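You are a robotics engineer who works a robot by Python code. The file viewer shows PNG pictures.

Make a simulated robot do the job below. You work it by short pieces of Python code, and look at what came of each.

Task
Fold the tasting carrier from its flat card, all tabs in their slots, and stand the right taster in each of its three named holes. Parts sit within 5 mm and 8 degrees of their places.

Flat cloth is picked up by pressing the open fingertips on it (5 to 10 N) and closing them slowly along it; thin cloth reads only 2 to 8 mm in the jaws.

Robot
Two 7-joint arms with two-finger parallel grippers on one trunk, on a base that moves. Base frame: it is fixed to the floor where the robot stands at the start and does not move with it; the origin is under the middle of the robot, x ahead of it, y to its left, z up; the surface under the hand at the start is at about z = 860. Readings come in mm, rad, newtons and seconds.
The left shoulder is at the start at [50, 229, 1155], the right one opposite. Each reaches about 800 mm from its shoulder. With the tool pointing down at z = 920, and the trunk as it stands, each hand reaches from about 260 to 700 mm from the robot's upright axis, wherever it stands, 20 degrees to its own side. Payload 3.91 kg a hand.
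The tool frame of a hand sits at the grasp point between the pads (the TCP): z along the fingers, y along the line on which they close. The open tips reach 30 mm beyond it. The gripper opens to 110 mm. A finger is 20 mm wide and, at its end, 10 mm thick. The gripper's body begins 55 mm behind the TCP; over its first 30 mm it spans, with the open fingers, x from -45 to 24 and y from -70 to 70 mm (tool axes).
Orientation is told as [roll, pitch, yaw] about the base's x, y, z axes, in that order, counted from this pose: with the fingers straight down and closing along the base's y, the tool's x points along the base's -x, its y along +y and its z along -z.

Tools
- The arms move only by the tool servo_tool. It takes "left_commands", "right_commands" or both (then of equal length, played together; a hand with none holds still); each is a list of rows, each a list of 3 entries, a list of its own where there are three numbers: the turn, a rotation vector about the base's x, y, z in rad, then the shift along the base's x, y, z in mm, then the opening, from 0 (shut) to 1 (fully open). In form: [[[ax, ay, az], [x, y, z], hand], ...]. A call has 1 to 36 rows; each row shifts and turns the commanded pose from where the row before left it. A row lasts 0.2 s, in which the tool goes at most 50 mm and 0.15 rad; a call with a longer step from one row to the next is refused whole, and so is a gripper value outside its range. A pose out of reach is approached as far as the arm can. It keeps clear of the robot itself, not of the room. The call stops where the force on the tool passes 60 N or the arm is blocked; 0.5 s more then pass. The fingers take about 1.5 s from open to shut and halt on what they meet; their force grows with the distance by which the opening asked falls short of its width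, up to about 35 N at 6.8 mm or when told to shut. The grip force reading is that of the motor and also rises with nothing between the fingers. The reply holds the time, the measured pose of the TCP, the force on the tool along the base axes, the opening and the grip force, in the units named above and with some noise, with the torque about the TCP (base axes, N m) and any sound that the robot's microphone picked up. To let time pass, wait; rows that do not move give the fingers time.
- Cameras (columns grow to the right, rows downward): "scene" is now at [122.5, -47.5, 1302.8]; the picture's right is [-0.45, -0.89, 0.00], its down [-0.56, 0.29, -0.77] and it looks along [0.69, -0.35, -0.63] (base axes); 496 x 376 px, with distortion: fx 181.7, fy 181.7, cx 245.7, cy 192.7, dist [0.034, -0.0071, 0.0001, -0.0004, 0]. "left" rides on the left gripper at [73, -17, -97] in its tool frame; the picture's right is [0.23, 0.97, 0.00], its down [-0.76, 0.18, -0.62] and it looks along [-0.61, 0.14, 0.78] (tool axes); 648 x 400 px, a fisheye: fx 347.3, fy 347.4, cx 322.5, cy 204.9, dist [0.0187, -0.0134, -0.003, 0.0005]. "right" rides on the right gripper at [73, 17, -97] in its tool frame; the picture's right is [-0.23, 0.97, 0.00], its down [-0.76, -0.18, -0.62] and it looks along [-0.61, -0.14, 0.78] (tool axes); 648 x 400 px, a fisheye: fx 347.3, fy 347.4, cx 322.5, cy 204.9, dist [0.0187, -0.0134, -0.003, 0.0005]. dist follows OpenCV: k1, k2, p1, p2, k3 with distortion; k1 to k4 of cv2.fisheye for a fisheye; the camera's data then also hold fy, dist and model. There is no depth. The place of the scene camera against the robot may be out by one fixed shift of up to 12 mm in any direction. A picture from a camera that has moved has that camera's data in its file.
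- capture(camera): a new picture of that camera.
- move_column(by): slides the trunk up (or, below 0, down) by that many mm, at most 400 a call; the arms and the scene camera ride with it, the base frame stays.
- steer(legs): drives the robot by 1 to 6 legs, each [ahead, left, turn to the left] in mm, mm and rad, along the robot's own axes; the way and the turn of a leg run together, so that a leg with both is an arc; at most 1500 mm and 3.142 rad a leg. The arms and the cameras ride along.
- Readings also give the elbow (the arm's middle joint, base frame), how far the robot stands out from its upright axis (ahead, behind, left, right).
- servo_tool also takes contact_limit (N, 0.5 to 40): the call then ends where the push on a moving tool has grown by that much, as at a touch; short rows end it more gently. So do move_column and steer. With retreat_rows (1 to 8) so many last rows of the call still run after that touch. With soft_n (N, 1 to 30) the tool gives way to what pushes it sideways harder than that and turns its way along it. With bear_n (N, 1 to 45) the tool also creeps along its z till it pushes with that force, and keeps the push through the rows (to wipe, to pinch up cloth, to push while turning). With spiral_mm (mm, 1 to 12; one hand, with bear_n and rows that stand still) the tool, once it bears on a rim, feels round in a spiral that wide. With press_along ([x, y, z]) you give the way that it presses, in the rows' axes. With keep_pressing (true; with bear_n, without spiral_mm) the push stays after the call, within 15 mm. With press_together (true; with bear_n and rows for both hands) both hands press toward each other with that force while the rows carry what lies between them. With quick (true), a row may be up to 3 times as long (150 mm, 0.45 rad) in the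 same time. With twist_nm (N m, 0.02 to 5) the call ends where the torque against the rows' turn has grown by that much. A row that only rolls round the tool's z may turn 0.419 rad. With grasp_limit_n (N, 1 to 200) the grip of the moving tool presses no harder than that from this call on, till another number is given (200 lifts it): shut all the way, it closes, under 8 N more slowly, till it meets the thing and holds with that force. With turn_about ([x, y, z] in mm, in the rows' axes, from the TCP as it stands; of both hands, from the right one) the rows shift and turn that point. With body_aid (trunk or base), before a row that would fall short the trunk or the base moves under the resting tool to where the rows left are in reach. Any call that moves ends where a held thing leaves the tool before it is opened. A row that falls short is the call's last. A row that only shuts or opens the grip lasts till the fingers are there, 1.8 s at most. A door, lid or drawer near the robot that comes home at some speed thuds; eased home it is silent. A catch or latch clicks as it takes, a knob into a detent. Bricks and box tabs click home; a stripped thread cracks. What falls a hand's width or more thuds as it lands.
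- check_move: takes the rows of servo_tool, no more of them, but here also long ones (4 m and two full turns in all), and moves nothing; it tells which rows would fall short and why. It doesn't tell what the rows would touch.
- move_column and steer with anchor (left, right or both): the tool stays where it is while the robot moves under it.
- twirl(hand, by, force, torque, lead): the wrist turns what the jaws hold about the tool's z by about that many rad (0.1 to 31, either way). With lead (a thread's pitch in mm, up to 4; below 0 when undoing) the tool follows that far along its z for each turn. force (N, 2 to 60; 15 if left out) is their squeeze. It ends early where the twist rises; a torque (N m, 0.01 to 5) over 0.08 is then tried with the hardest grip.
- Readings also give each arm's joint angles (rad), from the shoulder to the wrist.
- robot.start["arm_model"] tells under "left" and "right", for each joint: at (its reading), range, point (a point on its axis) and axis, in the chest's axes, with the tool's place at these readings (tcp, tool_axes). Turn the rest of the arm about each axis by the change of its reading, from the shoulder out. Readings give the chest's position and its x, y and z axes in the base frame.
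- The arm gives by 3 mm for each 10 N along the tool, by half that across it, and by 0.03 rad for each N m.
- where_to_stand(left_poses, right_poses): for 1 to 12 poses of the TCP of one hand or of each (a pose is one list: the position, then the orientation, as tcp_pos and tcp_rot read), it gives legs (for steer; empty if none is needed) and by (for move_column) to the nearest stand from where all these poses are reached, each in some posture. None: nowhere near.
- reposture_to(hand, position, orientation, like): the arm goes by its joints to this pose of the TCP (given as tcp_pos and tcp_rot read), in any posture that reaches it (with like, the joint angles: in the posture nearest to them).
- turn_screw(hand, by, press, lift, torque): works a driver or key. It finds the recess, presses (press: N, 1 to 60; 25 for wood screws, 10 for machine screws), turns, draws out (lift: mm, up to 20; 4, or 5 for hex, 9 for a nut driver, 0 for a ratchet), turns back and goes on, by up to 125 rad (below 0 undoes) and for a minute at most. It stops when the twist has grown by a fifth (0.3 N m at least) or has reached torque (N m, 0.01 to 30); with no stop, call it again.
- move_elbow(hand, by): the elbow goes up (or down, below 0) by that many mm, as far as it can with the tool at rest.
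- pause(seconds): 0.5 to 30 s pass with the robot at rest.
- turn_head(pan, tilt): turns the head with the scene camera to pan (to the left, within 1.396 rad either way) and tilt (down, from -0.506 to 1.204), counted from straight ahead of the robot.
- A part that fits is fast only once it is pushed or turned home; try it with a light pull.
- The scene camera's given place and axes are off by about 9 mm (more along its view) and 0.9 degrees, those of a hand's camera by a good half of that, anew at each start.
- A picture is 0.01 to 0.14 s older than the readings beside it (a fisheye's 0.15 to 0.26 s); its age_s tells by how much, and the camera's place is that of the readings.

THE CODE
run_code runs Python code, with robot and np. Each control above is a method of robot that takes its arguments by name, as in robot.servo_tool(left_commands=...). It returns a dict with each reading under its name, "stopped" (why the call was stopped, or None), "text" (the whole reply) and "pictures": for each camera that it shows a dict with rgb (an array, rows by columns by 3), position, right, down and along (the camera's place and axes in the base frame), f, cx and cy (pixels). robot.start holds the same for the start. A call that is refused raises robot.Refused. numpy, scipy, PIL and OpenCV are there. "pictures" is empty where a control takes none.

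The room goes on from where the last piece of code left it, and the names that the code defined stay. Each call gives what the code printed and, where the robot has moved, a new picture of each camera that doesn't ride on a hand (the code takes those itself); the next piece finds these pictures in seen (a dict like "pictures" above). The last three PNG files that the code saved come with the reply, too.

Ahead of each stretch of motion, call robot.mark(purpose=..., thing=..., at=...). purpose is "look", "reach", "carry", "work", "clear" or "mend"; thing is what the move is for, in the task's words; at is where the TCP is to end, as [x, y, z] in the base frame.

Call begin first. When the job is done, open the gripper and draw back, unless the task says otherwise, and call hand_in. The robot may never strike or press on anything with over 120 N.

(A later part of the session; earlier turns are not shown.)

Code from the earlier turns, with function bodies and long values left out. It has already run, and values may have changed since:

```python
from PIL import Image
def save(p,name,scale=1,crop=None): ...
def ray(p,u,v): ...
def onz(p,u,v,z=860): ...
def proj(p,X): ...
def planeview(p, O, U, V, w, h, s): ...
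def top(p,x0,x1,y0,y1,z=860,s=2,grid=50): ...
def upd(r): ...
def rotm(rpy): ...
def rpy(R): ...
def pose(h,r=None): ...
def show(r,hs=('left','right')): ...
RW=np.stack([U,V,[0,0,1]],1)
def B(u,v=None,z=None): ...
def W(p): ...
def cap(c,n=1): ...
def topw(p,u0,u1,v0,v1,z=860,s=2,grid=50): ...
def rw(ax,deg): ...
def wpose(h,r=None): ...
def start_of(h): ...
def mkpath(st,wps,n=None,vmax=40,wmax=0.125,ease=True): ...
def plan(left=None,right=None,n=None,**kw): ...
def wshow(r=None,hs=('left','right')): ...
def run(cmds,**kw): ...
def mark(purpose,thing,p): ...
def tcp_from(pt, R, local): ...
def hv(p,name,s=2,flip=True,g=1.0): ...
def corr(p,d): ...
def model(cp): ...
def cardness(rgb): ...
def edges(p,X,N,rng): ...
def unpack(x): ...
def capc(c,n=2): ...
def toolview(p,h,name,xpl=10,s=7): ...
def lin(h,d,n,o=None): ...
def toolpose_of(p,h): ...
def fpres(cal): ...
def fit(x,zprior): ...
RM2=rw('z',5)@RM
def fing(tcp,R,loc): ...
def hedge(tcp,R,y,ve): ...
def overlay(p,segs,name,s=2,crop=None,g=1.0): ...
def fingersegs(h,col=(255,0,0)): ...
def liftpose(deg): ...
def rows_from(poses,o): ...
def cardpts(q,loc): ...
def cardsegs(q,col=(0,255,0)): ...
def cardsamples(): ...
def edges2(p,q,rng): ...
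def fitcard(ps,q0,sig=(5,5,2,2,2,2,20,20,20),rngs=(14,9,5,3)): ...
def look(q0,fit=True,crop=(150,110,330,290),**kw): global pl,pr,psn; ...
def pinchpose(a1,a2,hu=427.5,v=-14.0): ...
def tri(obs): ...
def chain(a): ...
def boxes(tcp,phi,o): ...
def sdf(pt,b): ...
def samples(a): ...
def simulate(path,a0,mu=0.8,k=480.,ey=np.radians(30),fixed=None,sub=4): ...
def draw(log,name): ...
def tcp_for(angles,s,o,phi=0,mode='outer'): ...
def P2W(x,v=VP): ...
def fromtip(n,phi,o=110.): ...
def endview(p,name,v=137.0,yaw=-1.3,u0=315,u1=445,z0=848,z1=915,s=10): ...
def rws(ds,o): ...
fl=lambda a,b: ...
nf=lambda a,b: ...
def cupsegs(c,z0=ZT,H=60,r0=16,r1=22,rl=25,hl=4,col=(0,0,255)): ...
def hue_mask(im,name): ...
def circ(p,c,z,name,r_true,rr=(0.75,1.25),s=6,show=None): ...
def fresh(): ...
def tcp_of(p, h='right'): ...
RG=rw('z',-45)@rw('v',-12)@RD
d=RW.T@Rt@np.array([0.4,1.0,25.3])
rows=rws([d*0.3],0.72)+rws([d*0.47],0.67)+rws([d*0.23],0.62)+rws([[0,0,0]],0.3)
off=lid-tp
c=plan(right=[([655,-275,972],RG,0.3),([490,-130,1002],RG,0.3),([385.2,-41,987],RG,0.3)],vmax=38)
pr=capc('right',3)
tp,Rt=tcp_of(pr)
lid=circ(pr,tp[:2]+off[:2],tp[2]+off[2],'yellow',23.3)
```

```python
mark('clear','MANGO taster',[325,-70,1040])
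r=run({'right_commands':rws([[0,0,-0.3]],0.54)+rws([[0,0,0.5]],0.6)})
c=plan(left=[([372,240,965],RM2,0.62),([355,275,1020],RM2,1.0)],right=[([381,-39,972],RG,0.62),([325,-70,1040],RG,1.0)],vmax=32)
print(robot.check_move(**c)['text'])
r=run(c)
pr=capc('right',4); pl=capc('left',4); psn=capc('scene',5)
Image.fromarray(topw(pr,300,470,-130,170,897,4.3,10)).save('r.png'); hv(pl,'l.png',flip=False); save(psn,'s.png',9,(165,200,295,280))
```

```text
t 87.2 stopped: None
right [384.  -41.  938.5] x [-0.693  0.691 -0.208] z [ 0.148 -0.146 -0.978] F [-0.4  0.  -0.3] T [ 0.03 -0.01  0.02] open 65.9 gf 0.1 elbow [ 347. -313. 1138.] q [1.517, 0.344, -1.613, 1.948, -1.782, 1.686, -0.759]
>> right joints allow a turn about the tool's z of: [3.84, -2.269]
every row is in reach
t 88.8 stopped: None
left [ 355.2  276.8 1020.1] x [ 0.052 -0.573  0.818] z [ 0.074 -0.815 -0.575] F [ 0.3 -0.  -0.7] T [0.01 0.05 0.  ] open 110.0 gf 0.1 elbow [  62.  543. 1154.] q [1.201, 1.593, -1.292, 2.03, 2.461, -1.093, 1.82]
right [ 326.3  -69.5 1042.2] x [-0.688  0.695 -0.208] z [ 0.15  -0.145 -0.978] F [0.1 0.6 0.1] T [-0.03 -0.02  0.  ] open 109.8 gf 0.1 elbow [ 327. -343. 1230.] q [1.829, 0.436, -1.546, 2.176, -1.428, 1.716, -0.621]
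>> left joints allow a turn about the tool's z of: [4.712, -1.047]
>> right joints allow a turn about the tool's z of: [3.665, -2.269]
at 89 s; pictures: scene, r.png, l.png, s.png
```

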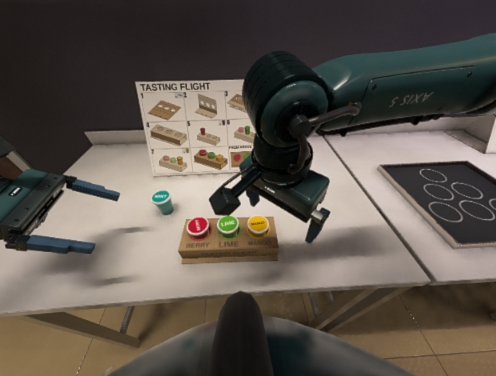

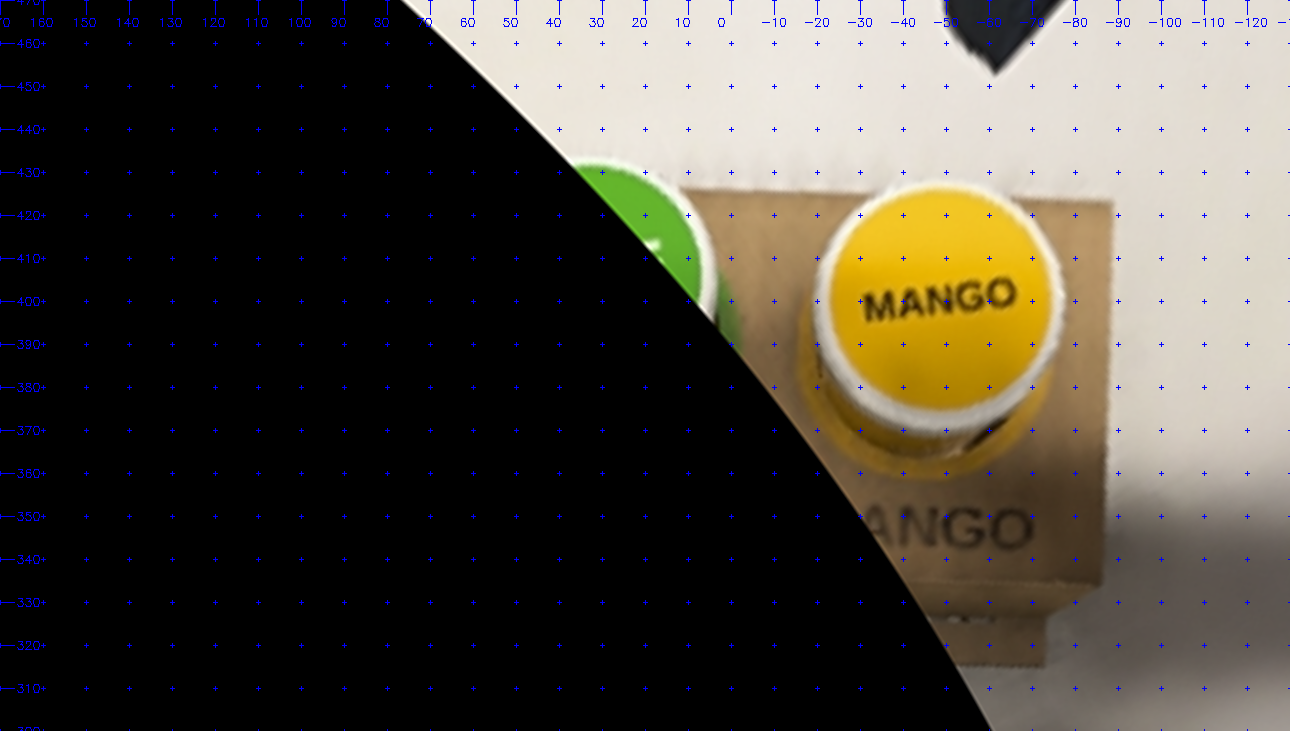

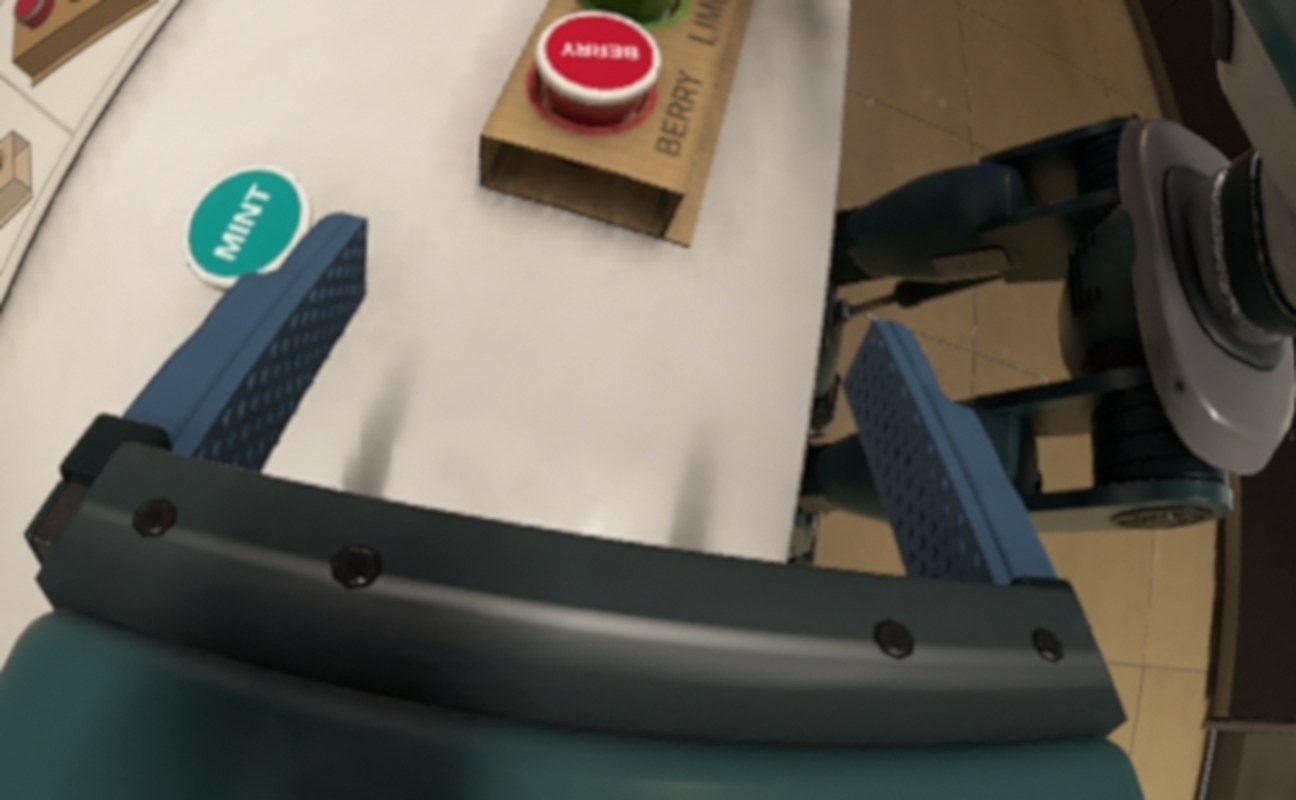

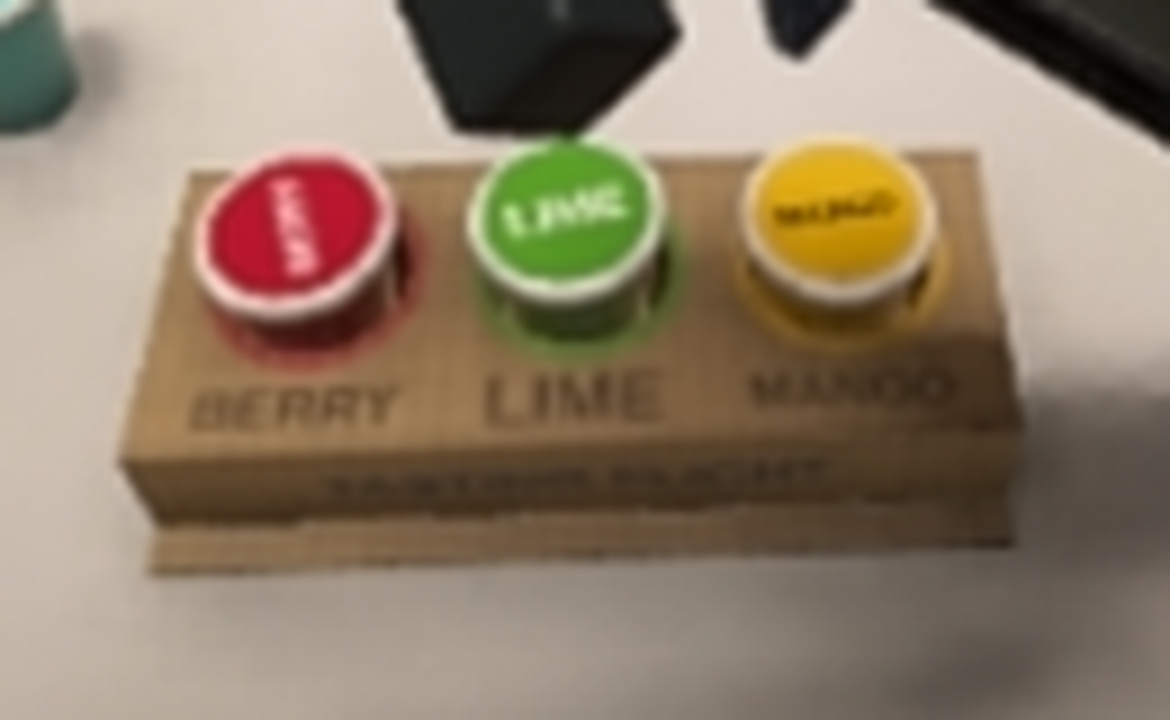

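```python
endview(pl,'a.png',141.5)
print(circ(pl,[390,98],918,'red',23.3)); print(circ(pr,[387,-45],918,'yellow',23.3))
Image.fromarray(topw(pl,320,450,40,160,898,7,10)).save('b.png')
Image.fromarray(topw(psn,300,900,-420,300,919.6,1.6,50)).save('s.png')
```

```text
red n 120 inl 120 at plane [389.9  96.4 918. ] r 22.8 scaled [390.6  91.2 912.9]
[390.58148402  91.22339793 912.85029424]
yellow n 120 inl 120 at plane [388.5 -43.8 918. ] r 22.9 scaled [390.4 -44.6 914.5]
[390.40580743 -44.61328895 914.52845809]
at 89 s; pictures: a.png, b.png, s.png
```

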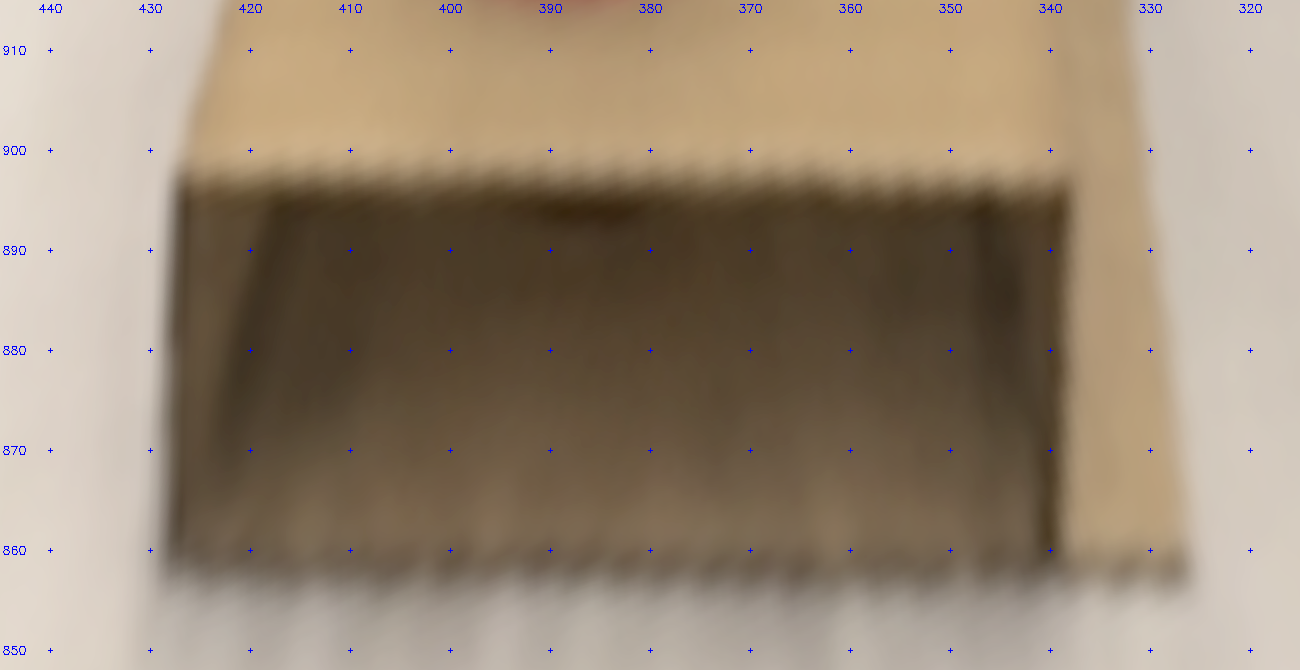

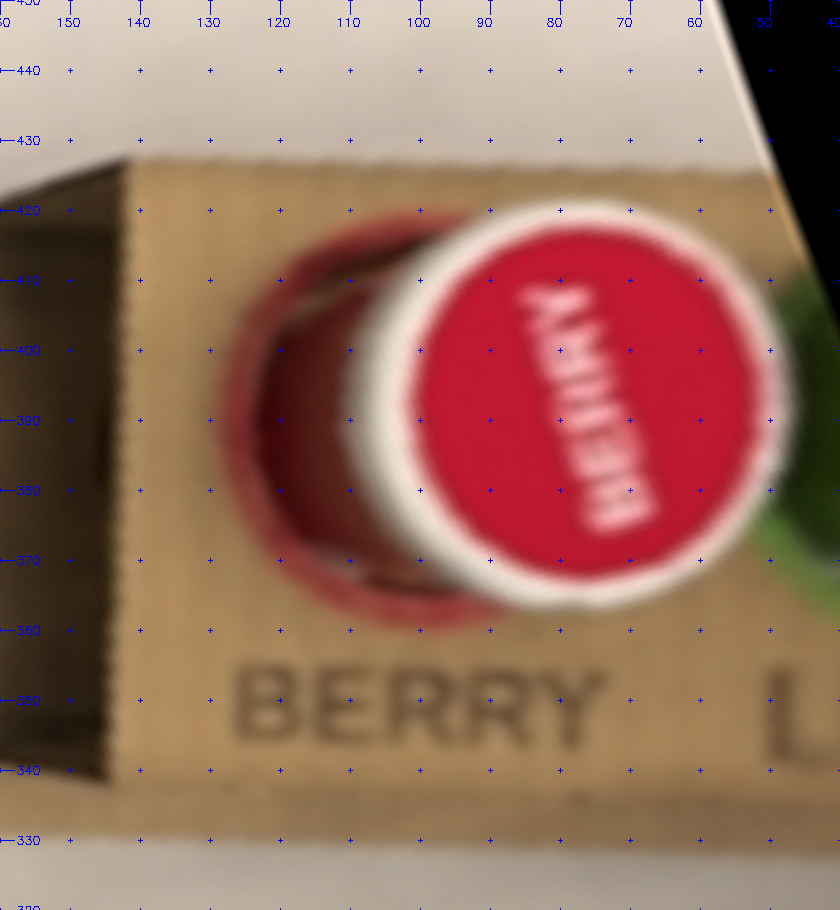

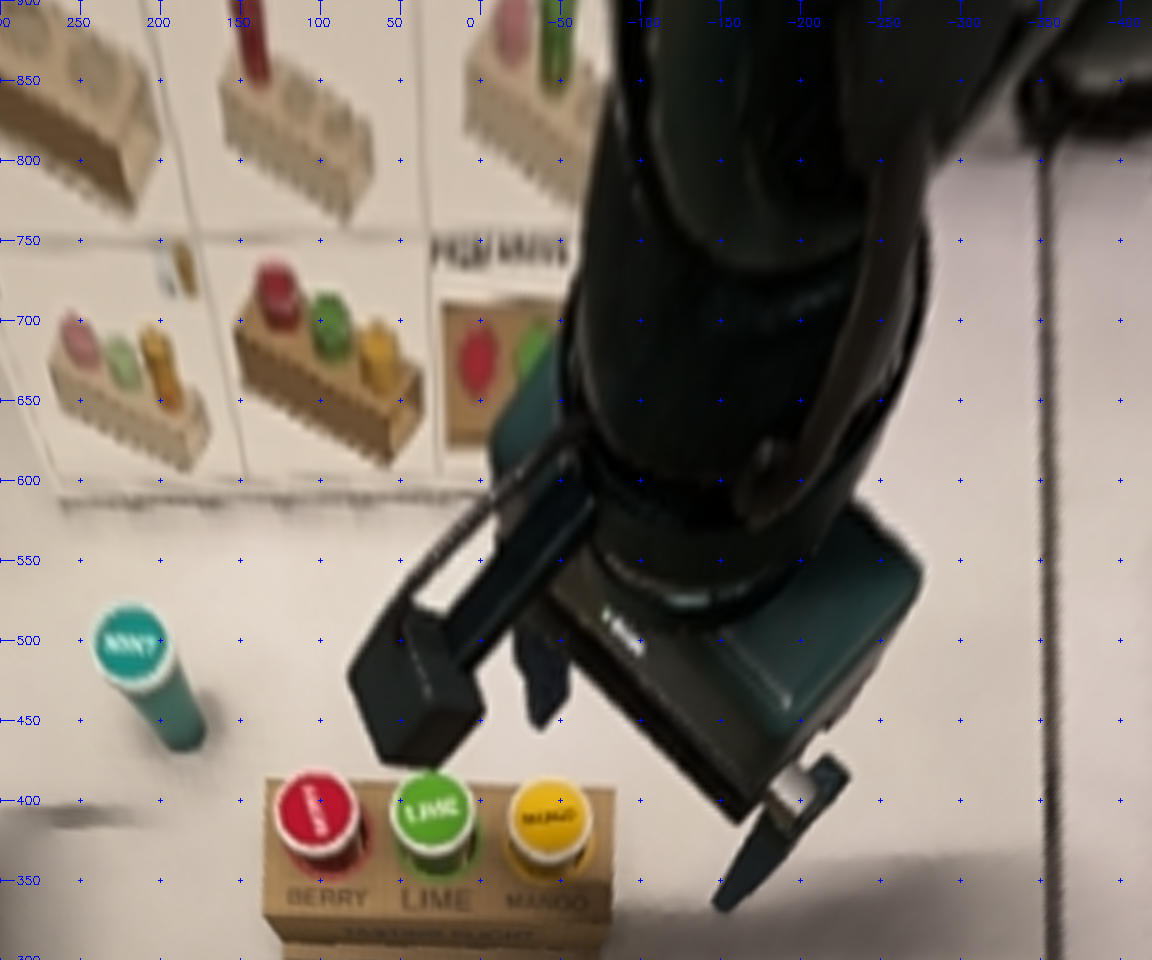

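Request:
hand_in()

```text
Handed in.
```

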